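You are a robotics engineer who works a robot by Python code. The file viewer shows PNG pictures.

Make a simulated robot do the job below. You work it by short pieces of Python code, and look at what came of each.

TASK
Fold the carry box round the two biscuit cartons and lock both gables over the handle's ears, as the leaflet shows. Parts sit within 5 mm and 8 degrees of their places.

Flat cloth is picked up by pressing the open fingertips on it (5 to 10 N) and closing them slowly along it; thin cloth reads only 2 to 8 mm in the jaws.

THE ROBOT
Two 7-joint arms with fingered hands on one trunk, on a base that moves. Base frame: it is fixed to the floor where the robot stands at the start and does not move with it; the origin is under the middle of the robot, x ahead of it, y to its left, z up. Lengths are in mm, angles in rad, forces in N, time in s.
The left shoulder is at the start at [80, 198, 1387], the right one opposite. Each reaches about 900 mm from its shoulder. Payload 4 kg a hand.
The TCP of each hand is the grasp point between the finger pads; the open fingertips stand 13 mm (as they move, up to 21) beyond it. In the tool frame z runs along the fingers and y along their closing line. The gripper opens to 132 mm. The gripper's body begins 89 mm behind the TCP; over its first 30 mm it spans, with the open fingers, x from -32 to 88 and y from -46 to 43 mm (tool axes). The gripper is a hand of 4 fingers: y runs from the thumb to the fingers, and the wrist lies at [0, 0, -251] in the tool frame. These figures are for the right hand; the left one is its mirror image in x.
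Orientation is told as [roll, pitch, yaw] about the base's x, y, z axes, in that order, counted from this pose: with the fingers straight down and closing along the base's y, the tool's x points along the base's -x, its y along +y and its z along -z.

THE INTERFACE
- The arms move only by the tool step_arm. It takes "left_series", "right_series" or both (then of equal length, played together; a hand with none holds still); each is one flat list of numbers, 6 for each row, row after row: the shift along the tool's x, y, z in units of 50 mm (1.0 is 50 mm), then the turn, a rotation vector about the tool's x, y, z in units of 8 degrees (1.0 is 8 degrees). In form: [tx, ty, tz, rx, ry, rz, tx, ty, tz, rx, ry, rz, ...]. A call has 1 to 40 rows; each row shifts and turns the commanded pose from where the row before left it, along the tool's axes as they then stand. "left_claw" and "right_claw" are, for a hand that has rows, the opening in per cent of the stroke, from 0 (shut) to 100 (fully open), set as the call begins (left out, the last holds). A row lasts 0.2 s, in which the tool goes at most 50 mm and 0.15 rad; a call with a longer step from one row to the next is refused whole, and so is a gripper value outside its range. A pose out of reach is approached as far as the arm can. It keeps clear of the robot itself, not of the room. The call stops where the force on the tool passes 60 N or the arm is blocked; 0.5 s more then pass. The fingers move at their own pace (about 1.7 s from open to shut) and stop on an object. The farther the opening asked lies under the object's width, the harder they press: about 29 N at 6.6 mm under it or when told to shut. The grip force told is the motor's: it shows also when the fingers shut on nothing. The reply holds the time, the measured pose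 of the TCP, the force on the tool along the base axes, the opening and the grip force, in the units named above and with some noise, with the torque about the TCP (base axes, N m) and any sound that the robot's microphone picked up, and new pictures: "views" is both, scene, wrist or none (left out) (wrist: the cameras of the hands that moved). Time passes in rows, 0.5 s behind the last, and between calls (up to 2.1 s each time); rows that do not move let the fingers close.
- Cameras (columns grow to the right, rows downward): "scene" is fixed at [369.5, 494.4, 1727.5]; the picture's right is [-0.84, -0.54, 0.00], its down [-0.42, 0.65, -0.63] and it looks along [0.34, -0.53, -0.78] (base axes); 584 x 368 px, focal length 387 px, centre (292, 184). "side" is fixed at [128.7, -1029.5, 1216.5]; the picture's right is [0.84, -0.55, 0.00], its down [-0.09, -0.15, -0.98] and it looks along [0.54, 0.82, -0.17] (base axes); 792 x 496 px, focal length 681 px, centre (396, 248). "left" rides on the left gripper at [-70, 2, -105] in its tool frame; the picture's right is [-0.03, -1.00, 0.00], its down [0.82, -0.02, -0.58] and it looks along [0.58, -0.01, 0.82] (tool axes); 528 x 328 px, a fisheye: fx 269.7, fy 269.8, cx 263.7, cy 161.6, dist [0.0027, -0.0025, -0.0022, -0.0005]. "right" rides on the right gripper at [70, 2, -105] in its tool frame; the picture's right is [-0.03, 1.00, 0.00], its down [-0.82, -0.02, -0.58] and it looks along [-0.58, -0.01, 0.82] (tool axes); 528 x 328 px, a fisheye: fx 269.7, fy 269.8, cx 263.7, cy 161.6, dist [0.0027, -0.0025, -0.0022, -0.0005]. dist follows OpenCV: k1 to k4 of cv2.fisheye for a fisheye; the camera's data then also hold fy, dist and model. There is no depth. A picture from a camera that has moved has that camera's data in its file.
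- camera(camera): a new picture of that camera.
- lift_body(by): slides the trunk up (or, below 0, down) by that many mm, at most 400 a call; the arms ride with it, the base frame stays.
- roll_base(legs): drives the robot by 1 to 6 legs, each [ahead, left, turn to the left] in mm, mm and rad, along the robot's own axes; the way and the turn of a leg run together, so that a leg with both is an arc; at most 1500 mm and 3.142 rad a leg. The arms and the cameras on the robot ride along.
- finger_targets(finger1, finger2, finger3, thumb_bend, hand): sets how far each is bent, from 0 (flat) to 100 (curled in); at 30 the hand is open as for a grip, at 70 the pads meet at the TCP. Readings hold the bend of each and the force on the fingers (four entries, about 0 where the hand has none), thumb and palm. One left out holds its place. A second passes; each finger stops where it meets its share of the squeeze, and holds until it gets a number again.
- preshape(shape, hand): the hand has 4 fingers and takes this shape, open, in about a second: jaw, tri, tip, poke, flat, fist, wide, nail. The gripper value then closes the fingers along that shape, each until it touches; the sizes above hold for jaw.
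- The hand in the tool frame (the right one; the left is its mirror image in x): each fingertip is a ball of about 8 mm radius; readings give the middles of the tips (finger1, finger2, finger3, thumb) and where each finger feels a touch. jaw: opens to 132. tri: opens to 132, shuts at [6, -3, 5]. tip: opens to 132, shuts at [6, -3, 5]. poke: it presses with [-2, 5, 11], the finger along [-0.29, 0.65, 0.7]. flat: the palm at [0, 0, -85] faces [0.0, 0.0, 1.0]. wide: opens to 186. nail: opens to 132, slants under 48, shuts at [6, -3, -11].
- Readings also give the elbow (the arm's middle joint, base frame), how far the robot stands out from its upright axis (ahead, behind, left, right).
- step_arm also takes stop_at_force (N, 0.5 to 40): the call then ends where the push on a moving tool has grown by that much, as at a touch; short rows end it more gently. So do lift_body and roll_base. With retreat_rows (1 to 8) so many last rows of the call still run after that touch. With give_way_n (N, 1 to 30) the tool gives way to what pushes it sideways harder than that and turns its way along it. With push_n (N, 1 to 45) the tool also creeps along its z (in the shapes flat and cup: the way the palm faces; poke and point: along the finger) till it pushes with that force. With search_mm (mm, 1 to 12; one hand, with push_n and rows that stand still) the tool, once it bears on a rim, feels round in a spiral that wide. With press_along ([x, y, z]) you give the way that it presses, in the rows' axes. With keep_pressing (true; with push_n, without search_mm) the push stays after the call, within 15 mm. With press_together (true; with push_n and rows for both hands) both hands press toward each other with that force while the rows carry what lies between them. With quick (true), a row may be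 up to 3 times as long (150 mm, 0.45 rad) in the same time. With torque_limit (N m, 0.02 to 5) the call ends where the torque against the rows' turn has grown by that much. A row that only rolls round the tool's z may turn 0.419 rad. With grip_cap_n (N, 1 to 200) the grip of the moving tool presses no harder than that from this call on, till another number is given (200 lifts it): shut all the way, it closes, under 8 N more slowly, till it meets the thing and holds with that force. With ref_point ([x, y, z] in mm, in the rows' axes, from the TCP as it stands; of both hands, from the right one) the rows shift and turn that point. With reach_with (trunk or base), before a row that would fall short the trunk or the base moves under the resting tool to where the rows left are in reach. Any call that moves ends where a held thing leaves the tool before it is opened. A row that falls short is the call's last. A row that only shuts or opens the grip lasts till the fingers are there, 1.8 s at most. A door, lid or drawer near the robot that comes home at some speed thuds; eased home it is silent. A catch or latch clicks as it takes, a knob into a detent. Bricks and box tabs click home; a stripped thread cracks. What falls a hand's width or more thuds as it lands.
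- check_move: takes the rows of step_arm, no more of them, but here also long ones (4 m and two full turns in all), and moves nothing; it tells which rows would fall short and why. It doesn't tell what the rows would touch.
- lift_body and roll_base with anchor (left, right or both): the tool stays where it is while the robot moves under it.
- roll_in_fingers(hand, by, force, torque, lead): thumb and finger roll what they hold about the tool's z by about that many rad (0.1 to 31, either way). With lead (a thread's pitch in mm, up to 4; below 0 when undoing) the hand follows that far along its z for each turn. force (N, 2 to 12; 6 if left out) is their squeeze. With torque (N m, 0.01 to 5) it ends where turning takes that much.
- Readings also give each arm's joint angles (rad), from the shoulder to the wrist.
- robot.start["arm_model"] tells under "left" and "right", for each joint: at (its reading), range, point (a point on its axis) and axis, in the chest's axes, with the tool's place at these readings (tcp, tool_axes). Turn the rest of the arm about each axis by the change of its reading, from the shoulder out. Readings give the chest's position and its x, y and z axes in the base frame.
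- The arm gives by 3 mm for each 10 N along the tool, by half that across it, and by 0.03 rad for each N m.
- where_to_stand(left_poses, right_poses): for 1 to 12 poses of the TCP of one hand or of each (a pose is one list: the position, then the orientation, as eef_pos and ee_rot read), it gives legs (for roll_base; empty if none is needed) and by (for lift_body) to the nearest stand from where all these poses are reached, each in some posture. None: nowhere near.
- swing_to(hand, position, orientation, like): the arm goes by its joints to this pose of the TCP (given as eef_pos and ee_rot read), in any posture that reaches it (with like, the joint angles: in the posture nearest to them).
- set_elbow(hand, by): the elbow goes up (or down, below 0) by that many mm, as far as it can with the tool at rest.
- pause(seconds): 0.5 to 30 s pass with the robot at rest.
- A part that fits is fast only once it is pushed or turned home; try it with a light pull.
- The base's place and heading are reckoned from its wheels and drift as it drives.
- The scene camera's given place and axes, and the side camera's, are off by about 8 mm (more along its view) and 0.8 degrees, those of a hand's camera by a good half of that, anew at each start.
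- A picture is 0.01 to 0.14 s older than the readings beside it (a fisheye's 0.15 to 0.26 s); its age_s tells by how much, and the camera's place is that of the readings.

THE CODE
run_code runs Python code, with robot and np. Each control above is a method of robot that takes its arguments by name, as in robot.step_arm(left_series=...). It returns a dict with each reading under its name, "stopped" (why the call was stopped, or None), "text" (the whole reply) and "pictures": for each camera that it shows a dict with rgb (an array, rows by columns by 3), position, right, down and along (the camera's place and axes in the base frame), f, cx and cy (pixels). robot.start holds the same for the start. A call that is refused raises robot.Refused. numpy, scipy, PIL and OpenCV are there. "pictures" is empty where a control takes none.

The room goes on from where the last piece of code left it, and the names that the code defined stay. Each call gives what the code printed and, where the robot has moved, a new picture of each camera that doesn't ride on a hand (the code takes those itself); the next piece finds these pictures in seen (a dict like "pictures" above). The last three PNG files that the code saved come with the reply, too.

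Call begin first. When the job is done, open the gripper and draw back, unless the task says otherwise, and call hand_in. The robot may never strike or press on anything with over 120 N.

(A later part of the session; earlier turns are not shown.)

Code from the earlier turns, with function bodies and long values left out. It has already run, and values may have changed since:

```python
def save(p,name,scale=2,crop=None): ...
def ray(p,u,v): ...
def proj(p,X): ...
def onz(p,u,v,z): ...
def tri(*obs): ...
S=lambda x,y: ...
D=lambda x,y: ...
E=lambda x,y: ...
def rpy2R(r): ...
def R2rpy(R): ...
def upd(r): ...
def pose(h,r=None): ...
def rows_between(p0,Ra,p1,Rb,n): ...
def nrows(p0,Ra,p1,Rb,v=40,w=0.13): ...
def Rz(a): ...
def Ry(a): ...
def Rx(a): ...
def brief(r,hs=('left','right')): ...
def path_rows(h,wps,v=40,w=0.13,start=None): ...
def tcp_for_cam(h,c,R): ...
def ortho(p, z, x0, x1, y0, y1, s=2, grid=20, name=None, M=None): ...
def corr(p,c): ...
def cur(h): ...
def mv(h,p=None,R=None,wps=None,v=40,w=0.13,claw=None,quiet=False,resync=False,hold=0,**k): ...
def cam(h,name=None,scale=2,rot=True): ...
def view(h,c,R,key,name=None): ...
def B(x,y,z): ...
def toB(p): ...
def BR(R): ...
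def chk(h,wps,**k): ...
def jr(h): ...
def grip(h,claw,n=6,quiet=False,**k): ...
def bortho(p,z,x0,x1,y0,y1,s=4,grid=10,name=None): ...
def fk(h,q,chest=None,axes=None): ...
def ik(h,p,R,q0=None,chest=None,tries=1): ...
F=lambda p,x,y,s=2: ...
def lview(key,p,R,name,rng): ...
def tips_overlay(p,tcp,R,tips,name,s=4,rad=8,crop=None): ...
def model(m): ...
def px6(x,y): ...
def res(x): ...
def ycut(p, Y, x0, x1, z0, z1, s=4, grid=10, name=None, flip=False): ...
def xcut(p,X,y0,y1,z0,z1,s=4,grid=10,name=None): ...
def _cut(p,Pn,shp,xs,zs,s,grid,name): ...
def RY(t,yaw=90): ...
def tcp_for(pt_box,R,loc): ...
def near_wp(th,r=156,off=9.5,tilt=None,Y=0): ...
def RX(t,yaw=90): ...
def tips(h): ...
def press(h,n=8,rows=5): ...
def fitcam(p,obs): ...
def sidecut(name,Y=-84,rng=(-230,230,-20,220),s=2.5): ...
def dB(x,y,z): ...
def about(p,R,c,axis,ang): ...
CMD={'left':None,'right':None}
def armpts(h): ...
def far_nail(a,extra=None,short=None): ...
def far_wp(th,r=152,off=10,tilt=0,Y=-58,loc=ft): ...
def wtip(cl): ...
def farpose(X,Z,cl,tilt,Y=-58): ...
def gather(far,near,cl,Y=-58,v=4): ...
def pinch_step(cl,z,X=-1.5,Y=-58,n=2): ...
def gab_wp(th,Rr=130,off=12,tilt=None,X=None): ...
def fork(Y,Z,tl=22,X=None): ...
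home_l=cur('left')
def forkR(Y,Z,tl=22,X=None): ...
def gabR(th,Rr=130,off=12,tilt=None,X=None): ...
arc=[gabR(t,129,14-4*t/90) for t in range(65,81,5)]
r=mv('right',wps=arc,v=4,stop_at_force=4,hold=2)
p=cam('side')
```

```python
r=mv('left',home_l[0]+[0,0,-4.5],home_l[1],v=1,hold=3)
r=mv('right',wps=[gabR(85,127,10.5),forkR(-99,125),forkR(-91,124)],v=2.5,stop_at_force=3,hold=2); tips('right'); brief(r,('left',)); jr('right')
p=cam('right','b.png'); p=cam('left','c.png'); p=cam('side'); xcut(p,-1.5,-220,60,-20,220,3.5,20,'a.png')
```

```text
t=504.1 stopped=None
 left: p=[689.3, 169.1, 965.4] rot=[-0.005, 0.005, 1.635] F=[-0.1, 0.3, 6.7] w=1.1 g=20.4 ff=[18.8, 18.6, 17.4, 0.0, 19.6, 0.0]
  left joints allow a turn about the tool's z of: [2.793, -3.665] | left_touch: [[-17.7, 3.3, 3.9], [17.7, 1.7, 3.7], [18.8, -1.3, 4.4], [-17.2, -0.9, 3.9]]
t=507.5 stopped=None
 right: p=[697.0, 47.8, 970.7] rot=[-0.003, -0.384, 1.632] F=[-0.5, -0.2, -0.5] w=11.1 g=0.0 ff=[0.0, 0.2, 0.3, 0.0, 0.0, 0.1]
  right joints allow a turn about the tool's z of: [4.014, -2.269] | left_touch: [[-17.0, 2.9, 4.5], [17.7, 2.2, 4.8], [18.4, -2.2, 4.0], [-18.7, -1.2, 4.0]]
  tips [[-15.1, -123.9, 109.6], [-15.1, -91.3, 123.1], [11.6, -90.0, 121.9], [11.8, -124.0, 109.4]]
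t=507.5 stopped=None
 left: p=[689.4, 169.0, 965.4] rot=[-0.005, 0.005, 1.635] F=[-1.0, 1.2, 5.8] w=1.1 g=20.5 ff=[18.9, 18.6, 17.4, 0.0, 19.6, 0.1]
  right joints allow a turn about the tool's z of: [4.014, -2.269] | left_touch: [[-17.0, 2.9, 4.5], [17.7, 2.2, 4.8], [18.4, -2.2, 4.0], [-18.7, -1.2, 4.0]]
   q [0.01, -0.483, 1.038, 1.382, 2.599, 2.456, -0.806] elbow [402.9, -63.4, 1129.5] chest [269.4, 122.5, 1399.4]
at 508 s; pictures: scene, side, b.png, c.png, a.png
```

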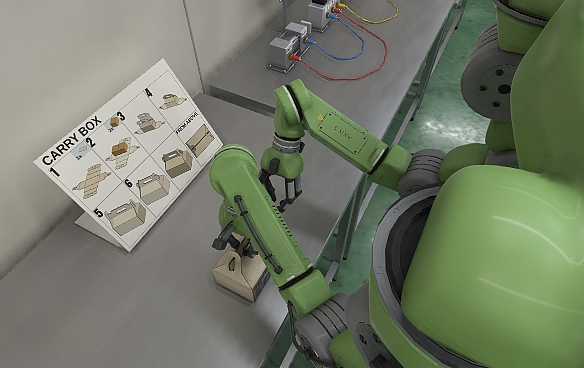

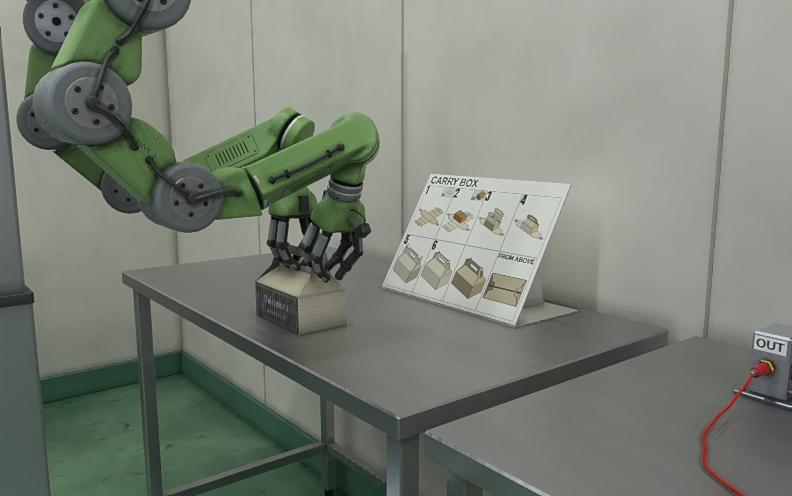

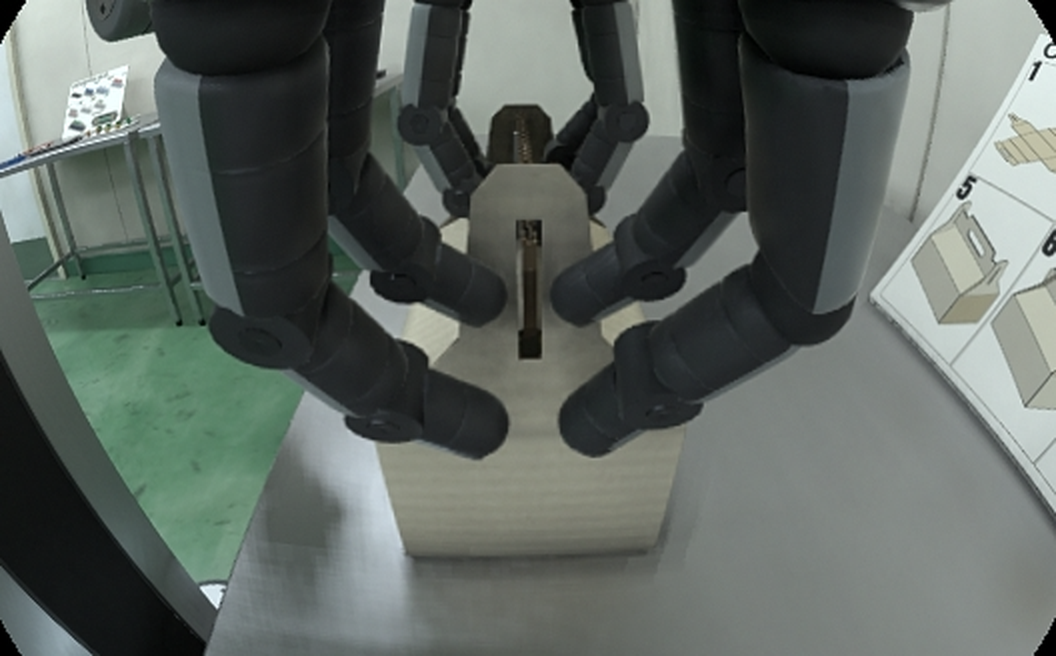

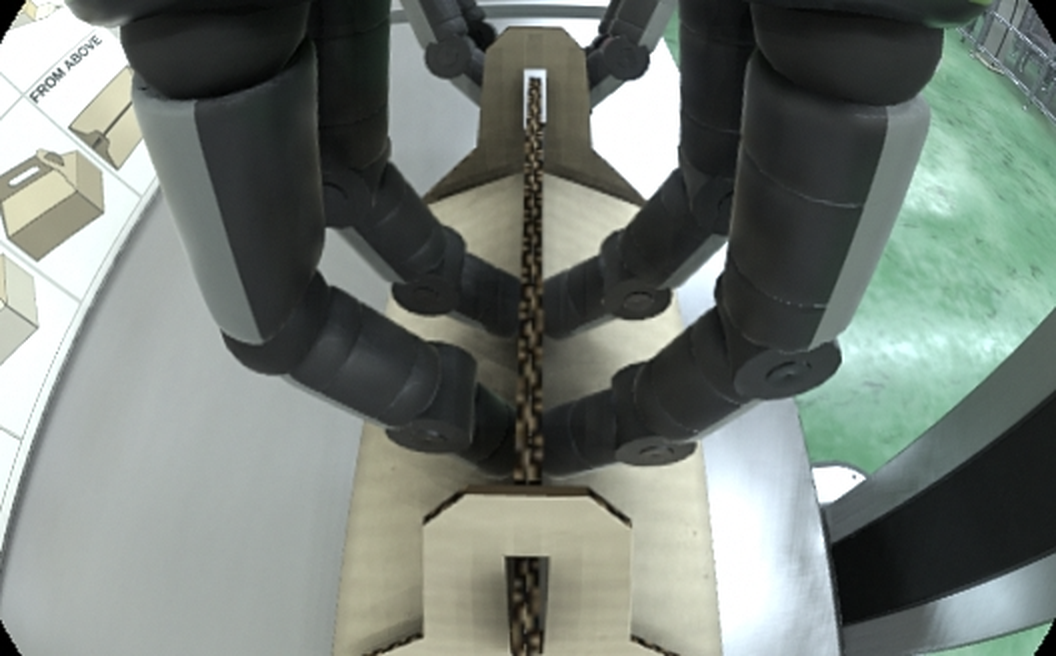

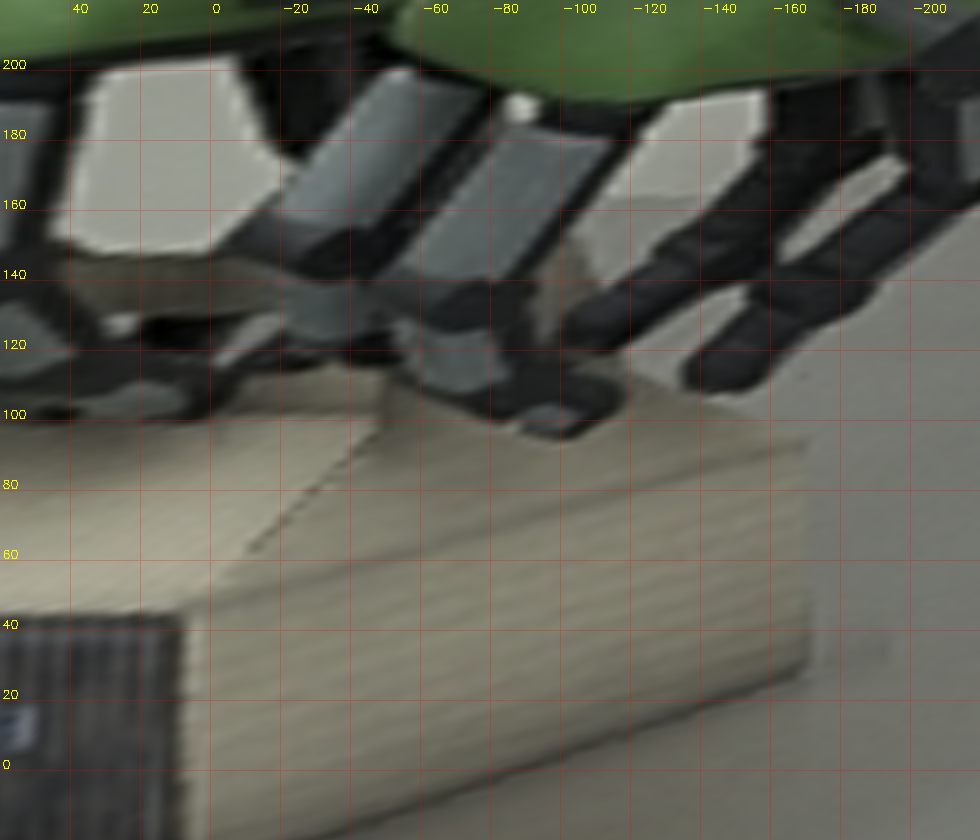

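```python
r=mv('right',*forkR(-82,123),v=1.5,stop_at_force=4,hold=2); tips('right'); brief(r,('left',))
p=cam('right','b.png'); p=cam('left','c.png')
```

```text
t=509.5 stopped=None
 right: p=[696.7, 55.9, 971.7] rot=[-0.001, -0.384, 1.634] F=[0.0, -0.5, 0.7] w=11.9 g=0.1 ff=[0.1, 0.8, 0.0, 0.0, 0.0, 0.0]
  right joints allow a turn about the tool's z of: [4.014, -2.269] | heard: click, click | left_touch: [[-17.5, 2.6, 3.7], [18.2, 2.2, 3.9], [17.7, -2.2, 4.2], [-18.0, -0.6, 4.1]] | right_touch: [-, [-23.5, 11.9, 14.5], -, -]
  tips [[-14.9, -115.8, 110.6], [-14.9, -83.2, 124.1], [11.3, -83.0, 122.9], [12.0, -115.9, 110.4]]
t=509.5 stopped=None
 left: p=[689.5, 169.0, 965.4] rot=[-0.005, 0.005, 1.635] F=[0.0, 1.0, 6.4] w=1.1 g=19.6 ff=[18.9, 18.5, 17.5, 0.0, 19.8, 0.0]
  right joints allow a turn about the tool's z of: [4.014, -2.269] | heard: click, click | left_touch: [[-17.5, 2.6, 3.7], [18.2, 2.2, 3.9], [17.7, -2.2, 4.2], [-18.0, -0.6, 4.1]] | right_touch: [-, [-23.5, 11.9, 14.5], -, -]
at 510 s; pictures: scene, side, b.png, c.png
```

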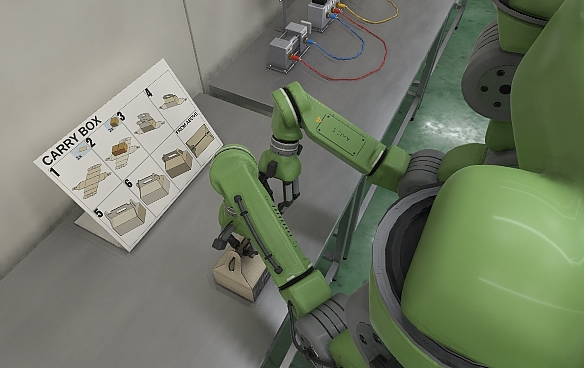

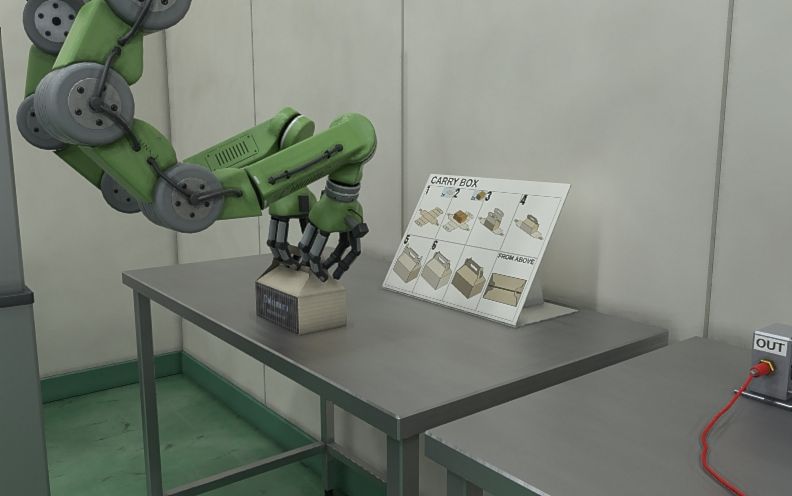

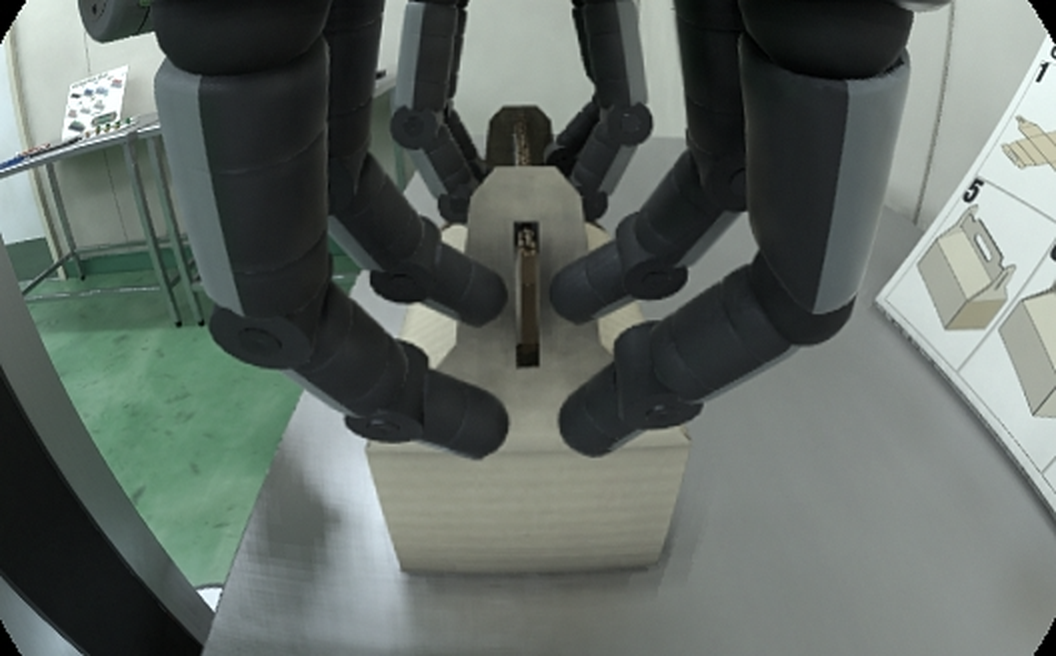

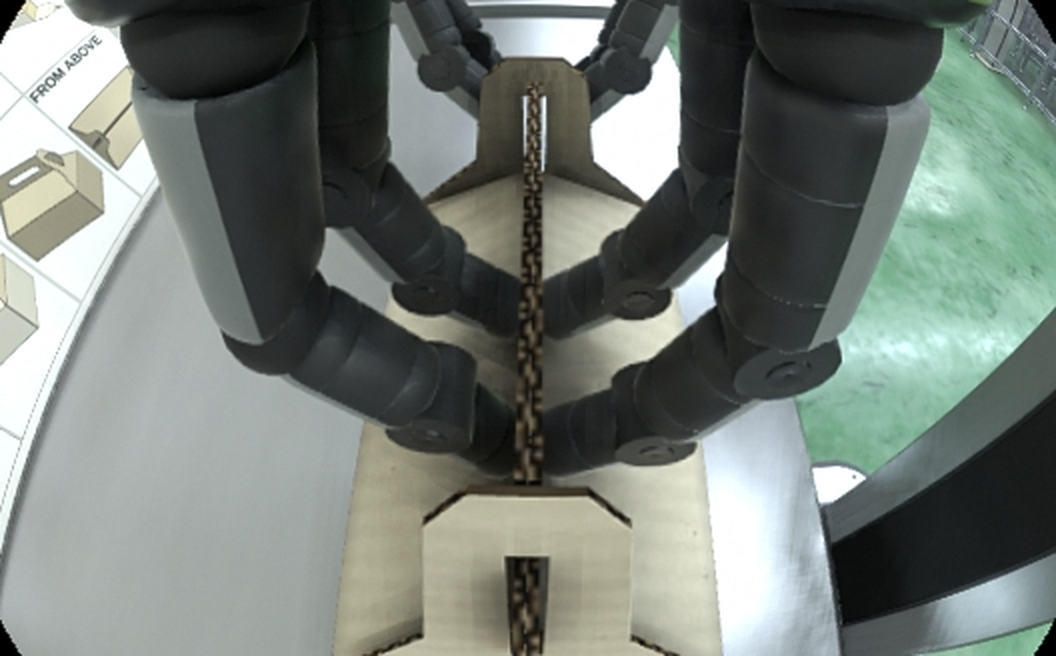

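```python
r=mv('right',*forkR(-77,123),v=1.0,stop_at_force=3.5,hold=3); tips('right'); brief(r,('left',))
p=cam('right','b.png'); p=cam('left','c.png')
```

```text
t=510.9 stopped=stopped in row 5 (right hand): the force on the tool changed by as much as was asked; the commanded pose now lies on the row's line, as far along as the tool got
 right: p=[696.3, 56.7, 970.7] rot=[-0.001, -0.384, 1.632] F=[0.1, -0.2, -0.8] w=11.7 g=0.0 ff=[0.0, 0.0, 0.1, 0.0, 0.0, 0.0]
  right joints allow a turn about the tool's z of: [4.014, -2.269] | heard: click | stopped in row 5 (right hand): the force on the tool changed by as much as was asked; the commanded pose now lies on the row's line, as far along as the tool got | left_touch: [[-18.6, 2.7, 4.1], [18.2, 3.0, 3.5], [17.8, -1.9, 3.9], [-17.9, -0.9, 3.5]]
  tips [[-15.3, -115.0, 109.6], [-15.3, -82.4, 123.1], [10.9, -82.2, 121.9], [11.6, -115.1, 109.4]]
t=510.9 stopped=stopped in row 5 (right hand): the force on the tool changed by as much as was asked; the commanded pose now lies on the row's line, as far along as the tool got
 left: p=[689.5, 169.5, 964.9] rot=[-0.004, 0.003, 1.635] F=[0.1, 0.4, -0.1] w=1.0 g=20.0 ff=[18.5, 17.9, 17.6, 0.0, 19.1, 0.0]
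  right joints allow a turn about the tool's z of: [4.014, -2.269] | heard: click | stopped in row 5 (right hand): the force on the tool changed by as much as was asked; the commanded pose now lies on the row's line, as far along as the tool got | left_touch: [[-18.6, 2.7, 4.1], [18.2, 3.0, 3.5], [17.8, -1.9, 3.9], [-17.9, -0.9, 3.5]]
at 511 s; pictures: scene, side, b.png, c.png
```

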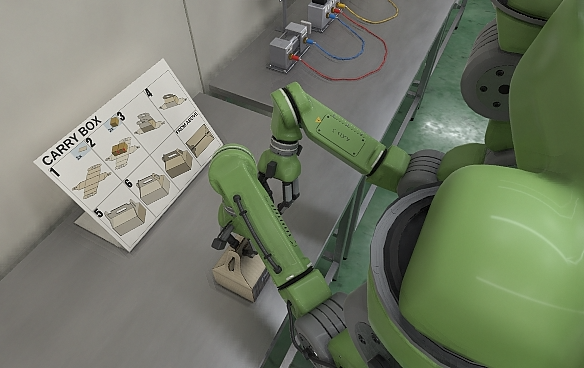

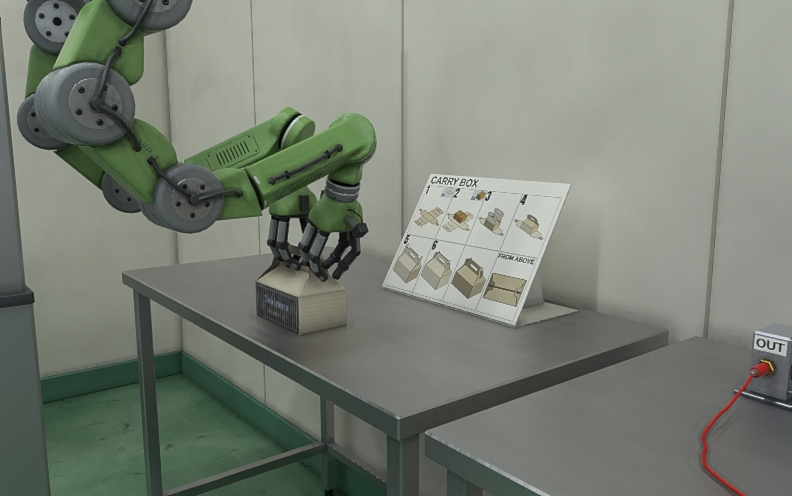

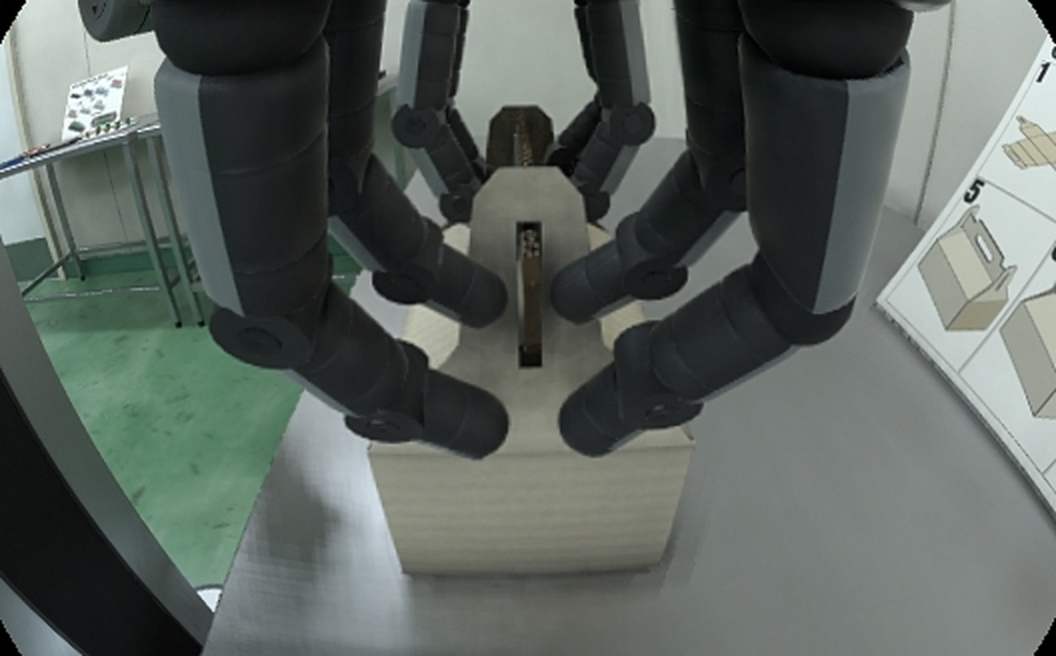

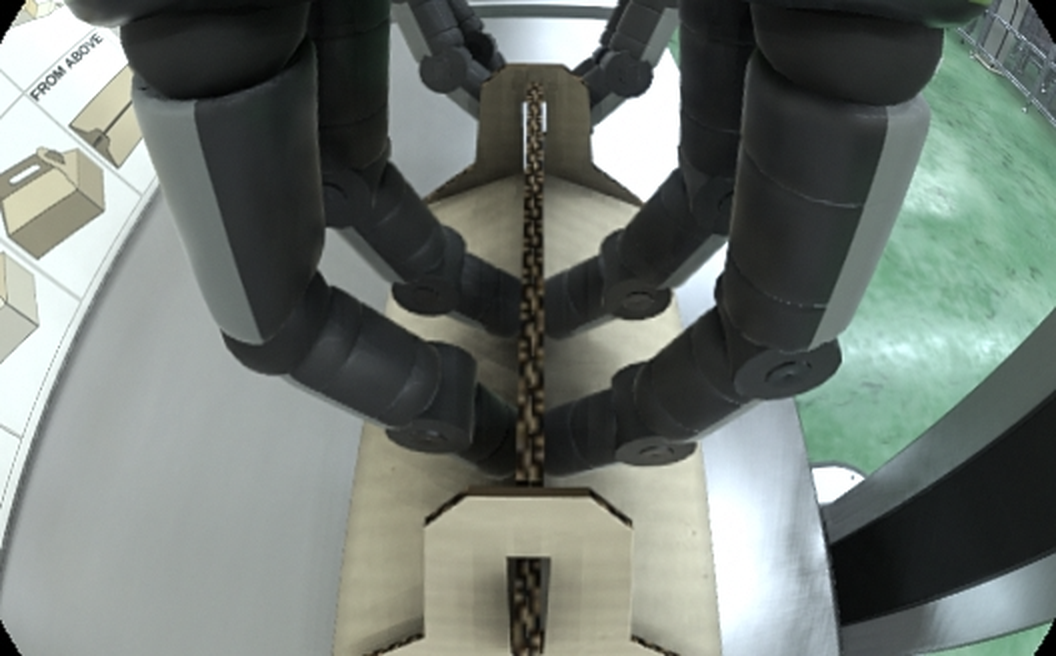

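```python
CMD['left']=None; CMD['right']=None
r=mv('right',*forkR(-92,123),v=2.5,hold=2); 
r=mv('right',*forkR(-122,130),v=8)
r=mv('right',*forkR(-137,150),v=10,claw=70,hold=6); tips('right'); brief(r,('left',))
p=cam('right','b.png'); p=cam('left','c.png'); p=cam('side'); xcut(p,-1.5,-160,160,-20,220,3.2,20,'a.png')
```

```text
t=512.4 stopped=None
 right: p=[697.3, 46.7, 969.7] rot=[0.0, -0.385, 1.63] F=[0.3, 0.4, 0.1] w=11.7 g=0.0 ff=[0.0, 0.0, 0.0, 0.0, 0.1, 0.0]
  right joints allow a turn about the tool's z of: [4.014, -2.269] | left_touch: [[-18.1, 2.9, 4.2], [18.5, 2.4, 3.9], [17.9, -1.7, 4.0], [-18.9, -0.7, 4.2]]
t=513.7 stopped=None
 right: p=[699.7, 17.2, 977.1] rot=[0.0, -0.385, 1.63] F=[0.7, -0.6, 0.9] w=11.7 g=0.0 ff=[0.0, 0.0, 0.0, 0.0, 0.0, 0.0]
  right joints allow a turn about the tool's z of: [4.189, -2.094] | left_touch: [[-18.5, 3.0, 3.8], [17.8, 1.7, 3.7], [18.5, -2.6, 3.4], [-17.7, -1.5, 3.5]]
t=515.5 stopped=None
 right: p=[700.5, 0.6, 996.8] rot=[0.0, -0.384, 1.63] F=[-0.9, 0.3, -0.1] w=90.7 g=0.1 ff=[0.1, 0.0, 0.0, 0.1, 0.0, 0.1]
  right joints allow a turn about the tool's z of: [4.189, -1.745] | left_touch: [[-17.7, 3.8, 4.3], [17.8, 1.4, 3.8], [17.5, -1.4, 4.9], [-18.0, -1.3, 3.8]]
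  tips [[-55.4, -171.5, 135.5], [-54.7, -138.5, 148.2], [53.0, -138.4, 148.7], [52.1, -172.1, 135.1]]
t=515.5 stopped=None
 left: p=[689.3, 169.4, 964.9] rot=[-0.004, 0.005, 1.635] F=[-0.3, -0.2, -0.3] w=1.3 g=20.2 ff=[18.9, 17.6, 16.6, 0.0, 20.0, 0.1]
  right joints allow a turn about the tool's z of: [4.189, -1.745] | left_touch: [[-17.7, 3.8, 4.3], [17.8, 1.4, 3.8], [17.5, -1.4, 4.9], [-18.0, -1.3, 3.8]]
at 516 s; pictures: scene, side, b.png, c.png, a.png
```

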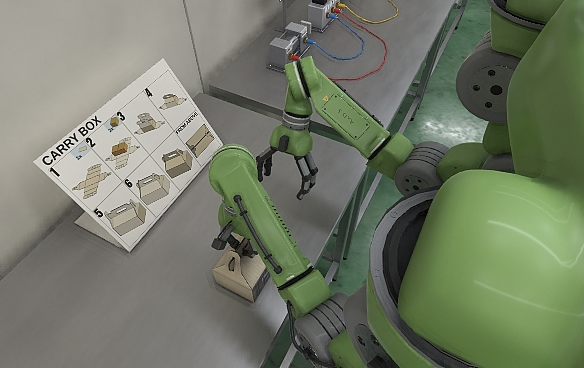

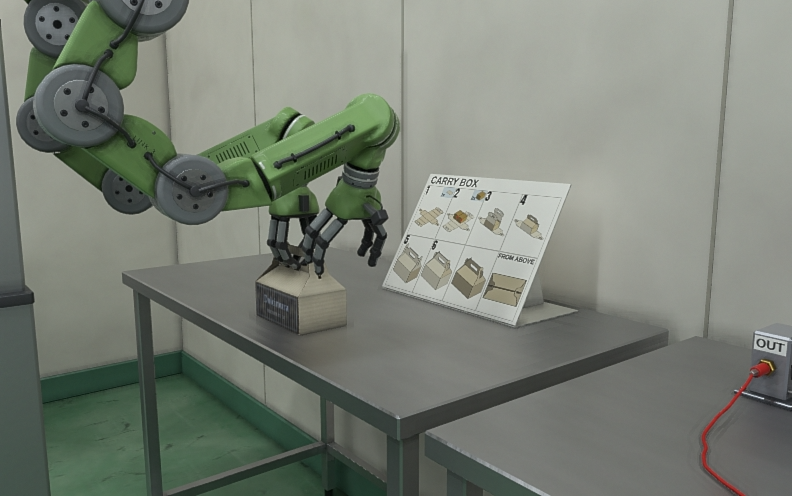

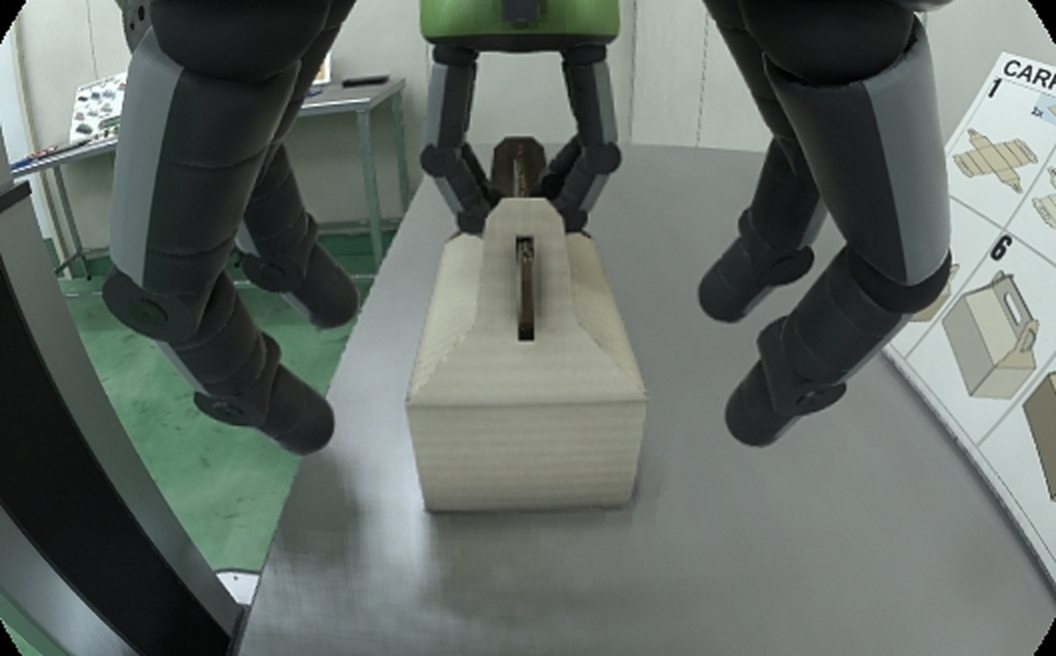

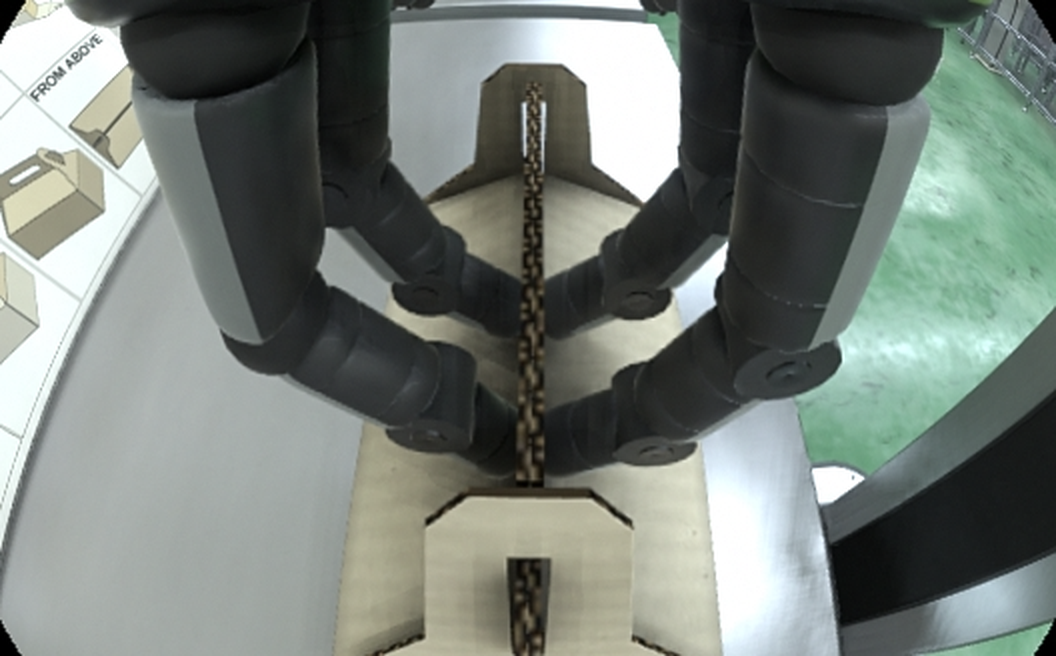

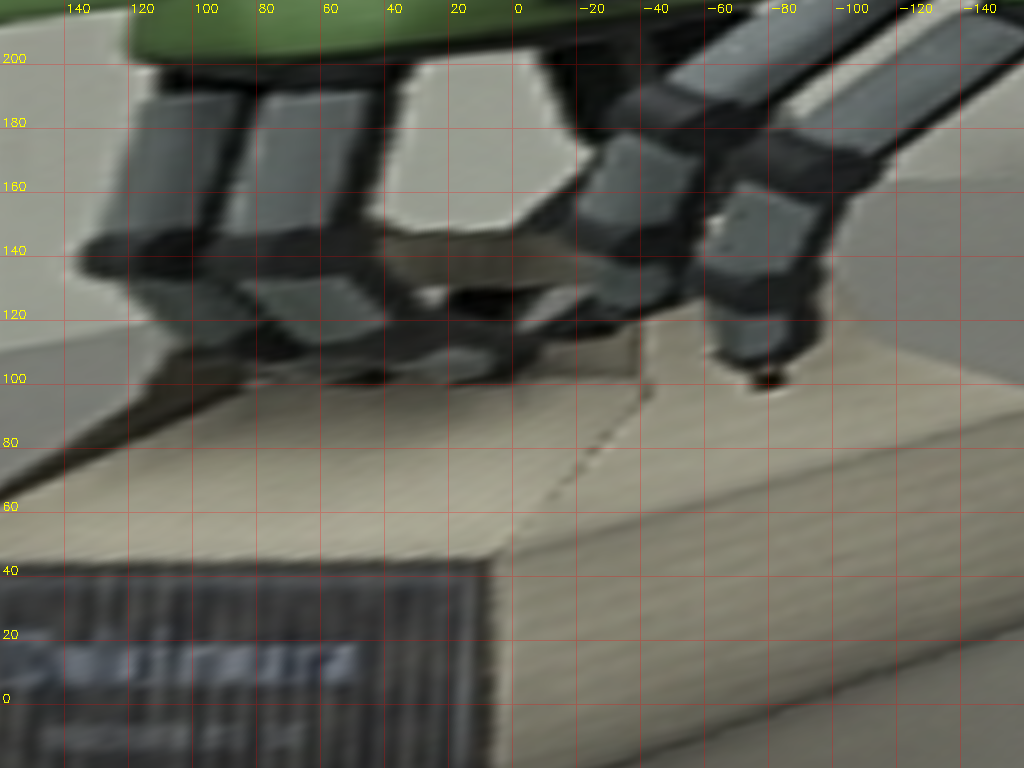

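```python
pl=cam('left'); bortho(pl,150,-40,40,-100,100,5,10,'a.png')
pr=cam('right'); bortho(pr,150,-40,40,-100,100,5,10,'b.png')
ycut(pr,-87,-80,80,-10,170,5,10,'c.png')
```

```text
at 516 s; pictures: a.png, b.png, c.png
```

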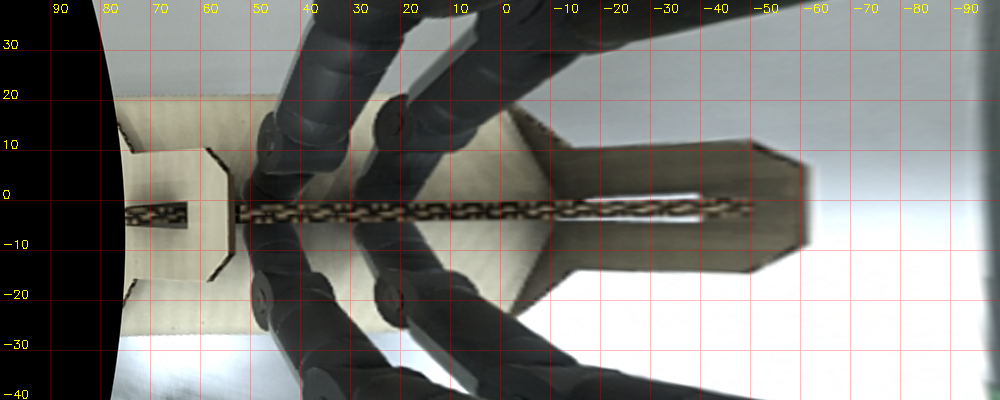

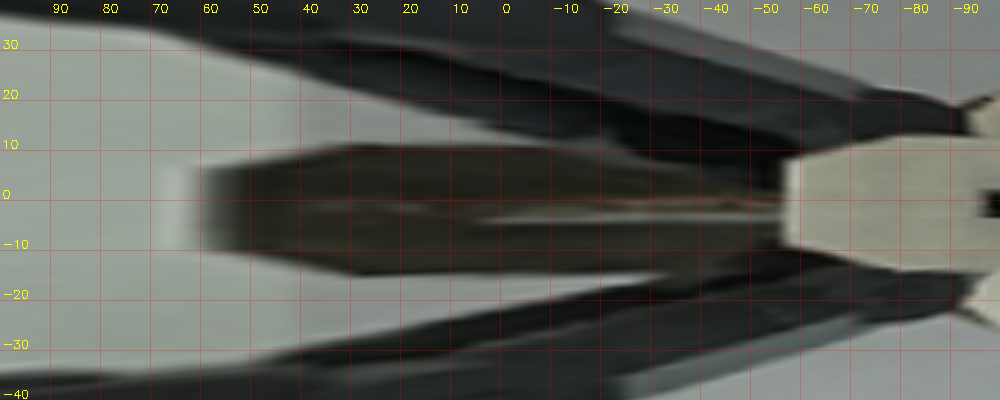

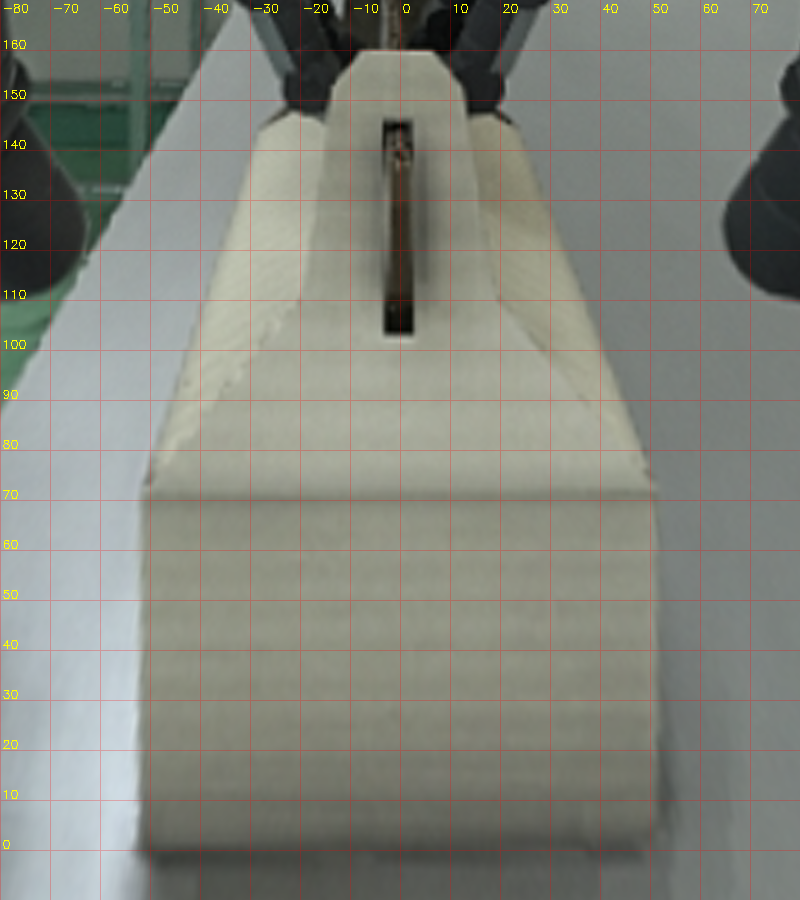

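```python
pp,RR=pose('left'); d=np.array([737.6,157.2,0])-np.r_[B(-2,-1.5,0)[:2],0]; print(d)
wps=[(pp+[0,0,18],RR),(pp+d+[0,0,18],RR),(pp+d+[0,0,4],RR)]
print(chk('left',wps))
r=mv('left',pp+[0,0,18],RR,v=3,hold=2)
p=cam('right','b.png')
r=mv('left',wps=wps[1:],v=5,hold=2)
r=mv('left',pp+d+[0,0,-3],RR,v=1,hold=2,stop_at_force=3)
p=cam('left','c.png'); p=cam('right','a.png')
```

```text
[47.   1.7  0. ]
every row is in reach
left fingertips at the last pose, as now bent (base frame): [[728.0, 188.0, 965.0], [730.0, 152.0, 965.0], [744.0, 153.0, 965.0], [741.0, 190.0, 965.0]]
every row is in reach
left fingertips at the last pose, as now bent (base frame): [[728.0, 188.0, 965.0], [730.0, 152.0, 965.0], [744.0, 153.0, 965.0], [741.0, 190.0, 965.0]]
t=517.2 stopped=None
 left: p=[690.0, 169.3, 981.8] rot=[-0.004, 0.003, 1.635] F=[0.4, -0.1, -1.8] w=1.2 g=20.1 ff=[19.6, 16.6, 16.2, 0.0, 19.9, 0.0]
  left joints allow a turn about the tool's z of: [2.618, -3.665] | left_touch: [[-19.2, 3.2, 4.9], [17.5, 2.4, 3.5], [18.7, -2.7, 4.6], [-17.8, -1.8, 3.8]]
t=520.3 stopped=None
 left: p=[736.5, 170.4, 969.1] rot=[-0.004, 0.003, 1.635] F=[0.4, 0.7, -1.8] w=1.2 g=20.1 ff=[19.8, 17.0, 16.7, 0.0, 20.0, 0.0]
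  left joints allow a turn about the tool's z of: [2.618, -3.84] | left_touch: [[-18.2, 3.0, 4.0], [17.7, 2.2, 4.2], [17.2, -1.4, 4.6], [-18.3, -0.5, 3.9]]
t=522.1 stopped=stopped in row 7 (left hand): the force on the tool changed by as much as was asked; the commanded pose now lies on the row's line, as far along as the tool got
 left: p=[735.7, 172.2, 965.2] rot=[-0.004, 0.005, 1.635] F=[0.2, 0.7, -0.8] w=0.7 g=19.7 ff=[19.2, 17.4, 17.5, 0.1, 19.4, 0.0]
  left joints allow a turn about the tool's z of: [2.618, -3.84] | stopped in row 7 (left hand): the force on the tool changed by as much as was asked; the commanded pose now lies on the row's line, as far along as the tool got | left_touch: [[-18.4, 3.1, 4.5], [17.9, 2.2, 4.2], [18.1, -1.8, 4.9], [-18.3, -1.4, 3.6]]
at 522 s; pictures: scene, side, b.png, c.png, a.png
```

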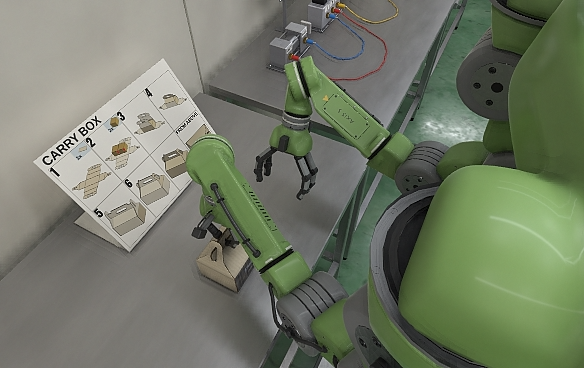

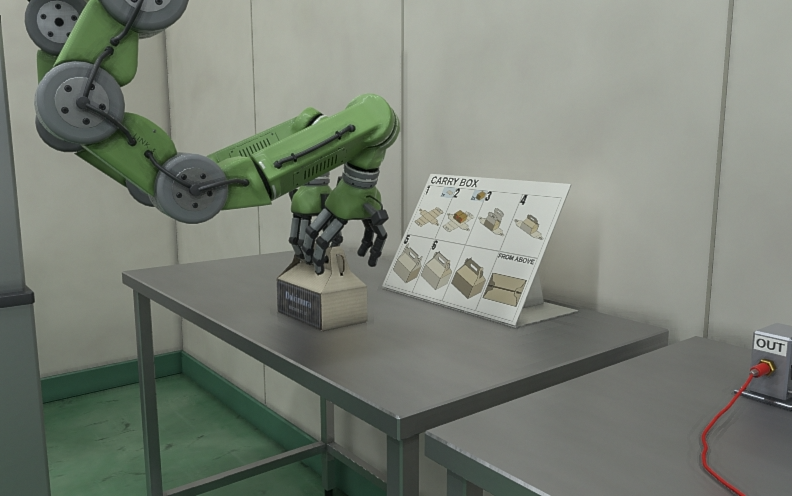

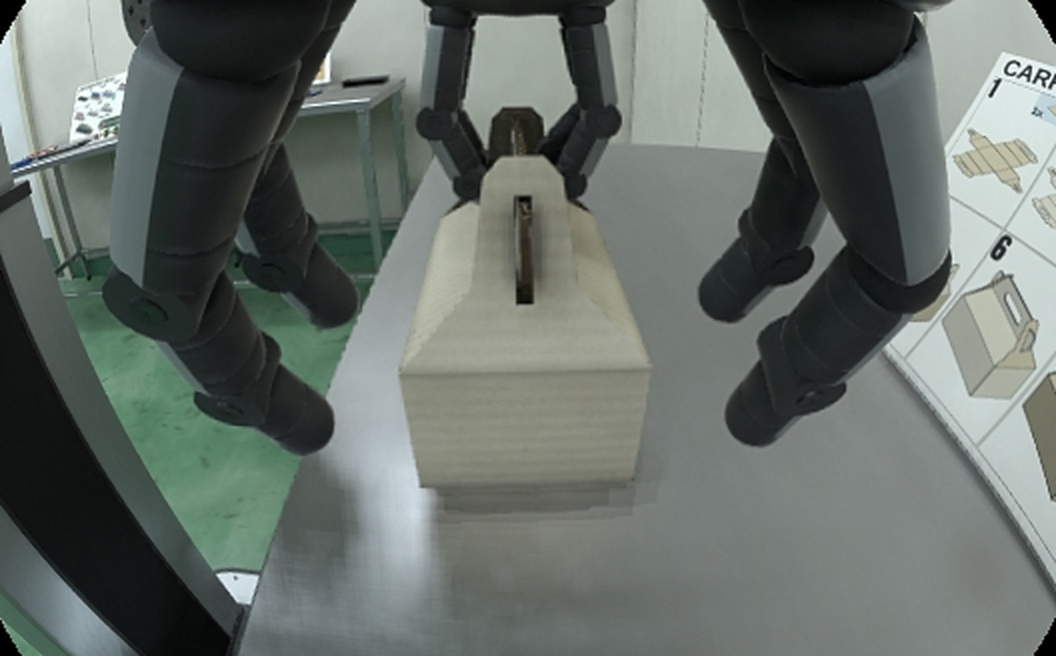

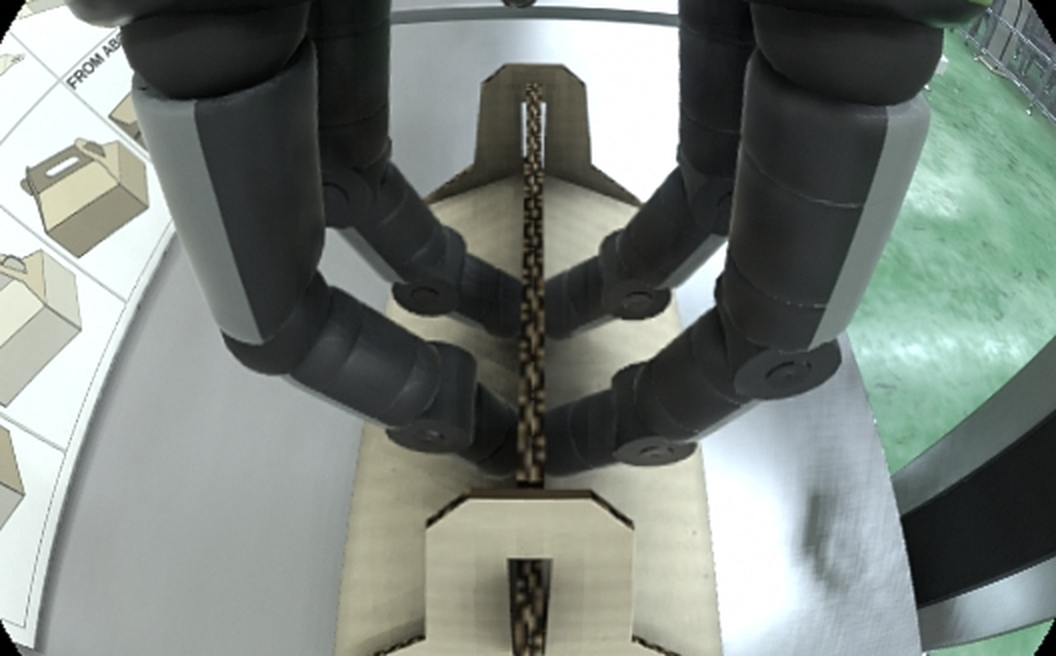

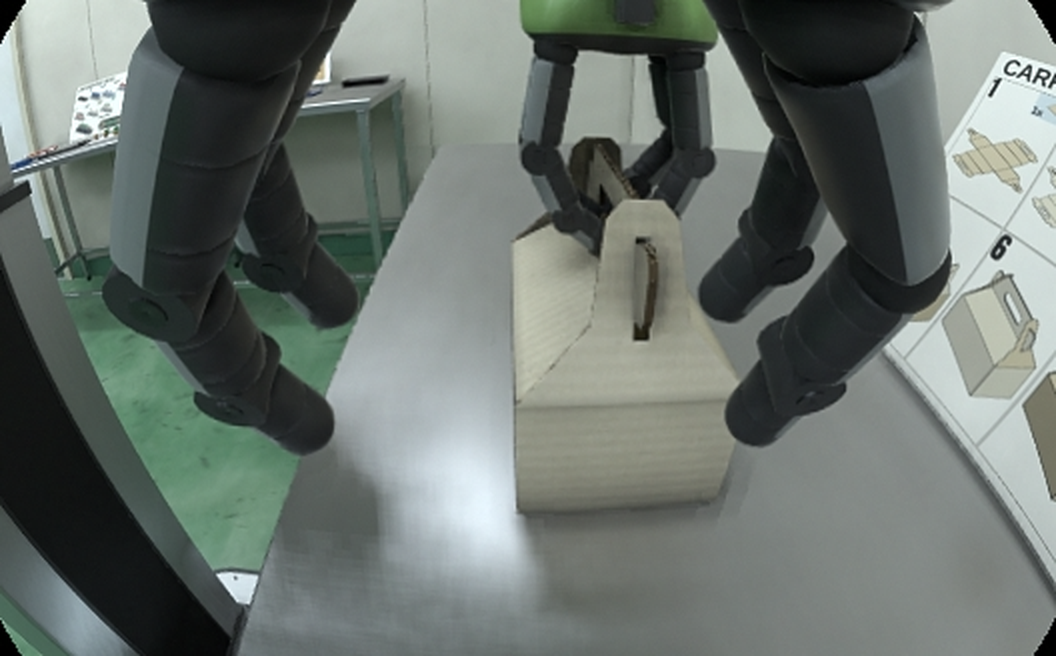

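```python
CMD['left']=None; CMD['right']=None
r=grip('left',10,n=4); 
pp,RR=pose('left'); CMD['left']=None
r=mv('left',pp+[0,0,6],RR,v=2,claw=45,hold=4); tips('left')
r=mv('left',pp+[0,0,62],RR,v=8,stop_at_force=4,hold=1); tips('left'); jr('left')
p=cam('left','c.png'); p=cam('right','a.png')
```

```text
t=524.0 stopped=None
 left: p=[735.7, 172.1, 965.3] rot=[-0.003, 0.003, 1.632] F=[0.6, -0.1, -0.5] w=13.5 g=0.1 ff=[0.0, 0.0, 0.0, 0.0, 0.1, 0.0]
  left joints allow a turn about the tool's z of: [2.618, -3.84]
t=525.4 stopped=None
 left: p=[736.8, 170.7, 971.1] rot=[-0.003, 0.003, 1.635] F=[0.0, 0.1, 0.1] w=59.3 g=0.0 ff=[0.0, 0.0, 0.0, 0.0, 0.0, 0.0]
  left joints allow a turn about the tool's z of: [2.618, -3.84]
  tips [[8.0, 29.0, 115.9], [8.3, -7.7, 115.4], [82.0, -7.2, 116.4], [82.4, 30.1, 116.1]]
t=528.3 stopped=None
 left: p=[736.0, 170.5, 1026.5] rot=[-0.002, 0.005, 1.633] F=[0.2, -0.3, 0.4] w=59.3 g=0.1 ff=[0.0, 0.0, 0.1, 0.1, 0.1, 0.0]
  left joints allow a turn about the tool's z of: [2.618, -3.84]
  tips [[7.2, 28.9, 171.3], [7.5, -7.8, 170.9], [81.2, -7.5, 171.8], [81.7, 29.8, 171.4]]
   q [-0.442, -0.106, 1.082, 1.082, 1.883, 2.824, -0.827] elbow [466.0, 275.7, 1171.7] chest [270.2, 122.3, 1400.6]
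at 528 s; pictures: scene, side, c.png, a.png
```

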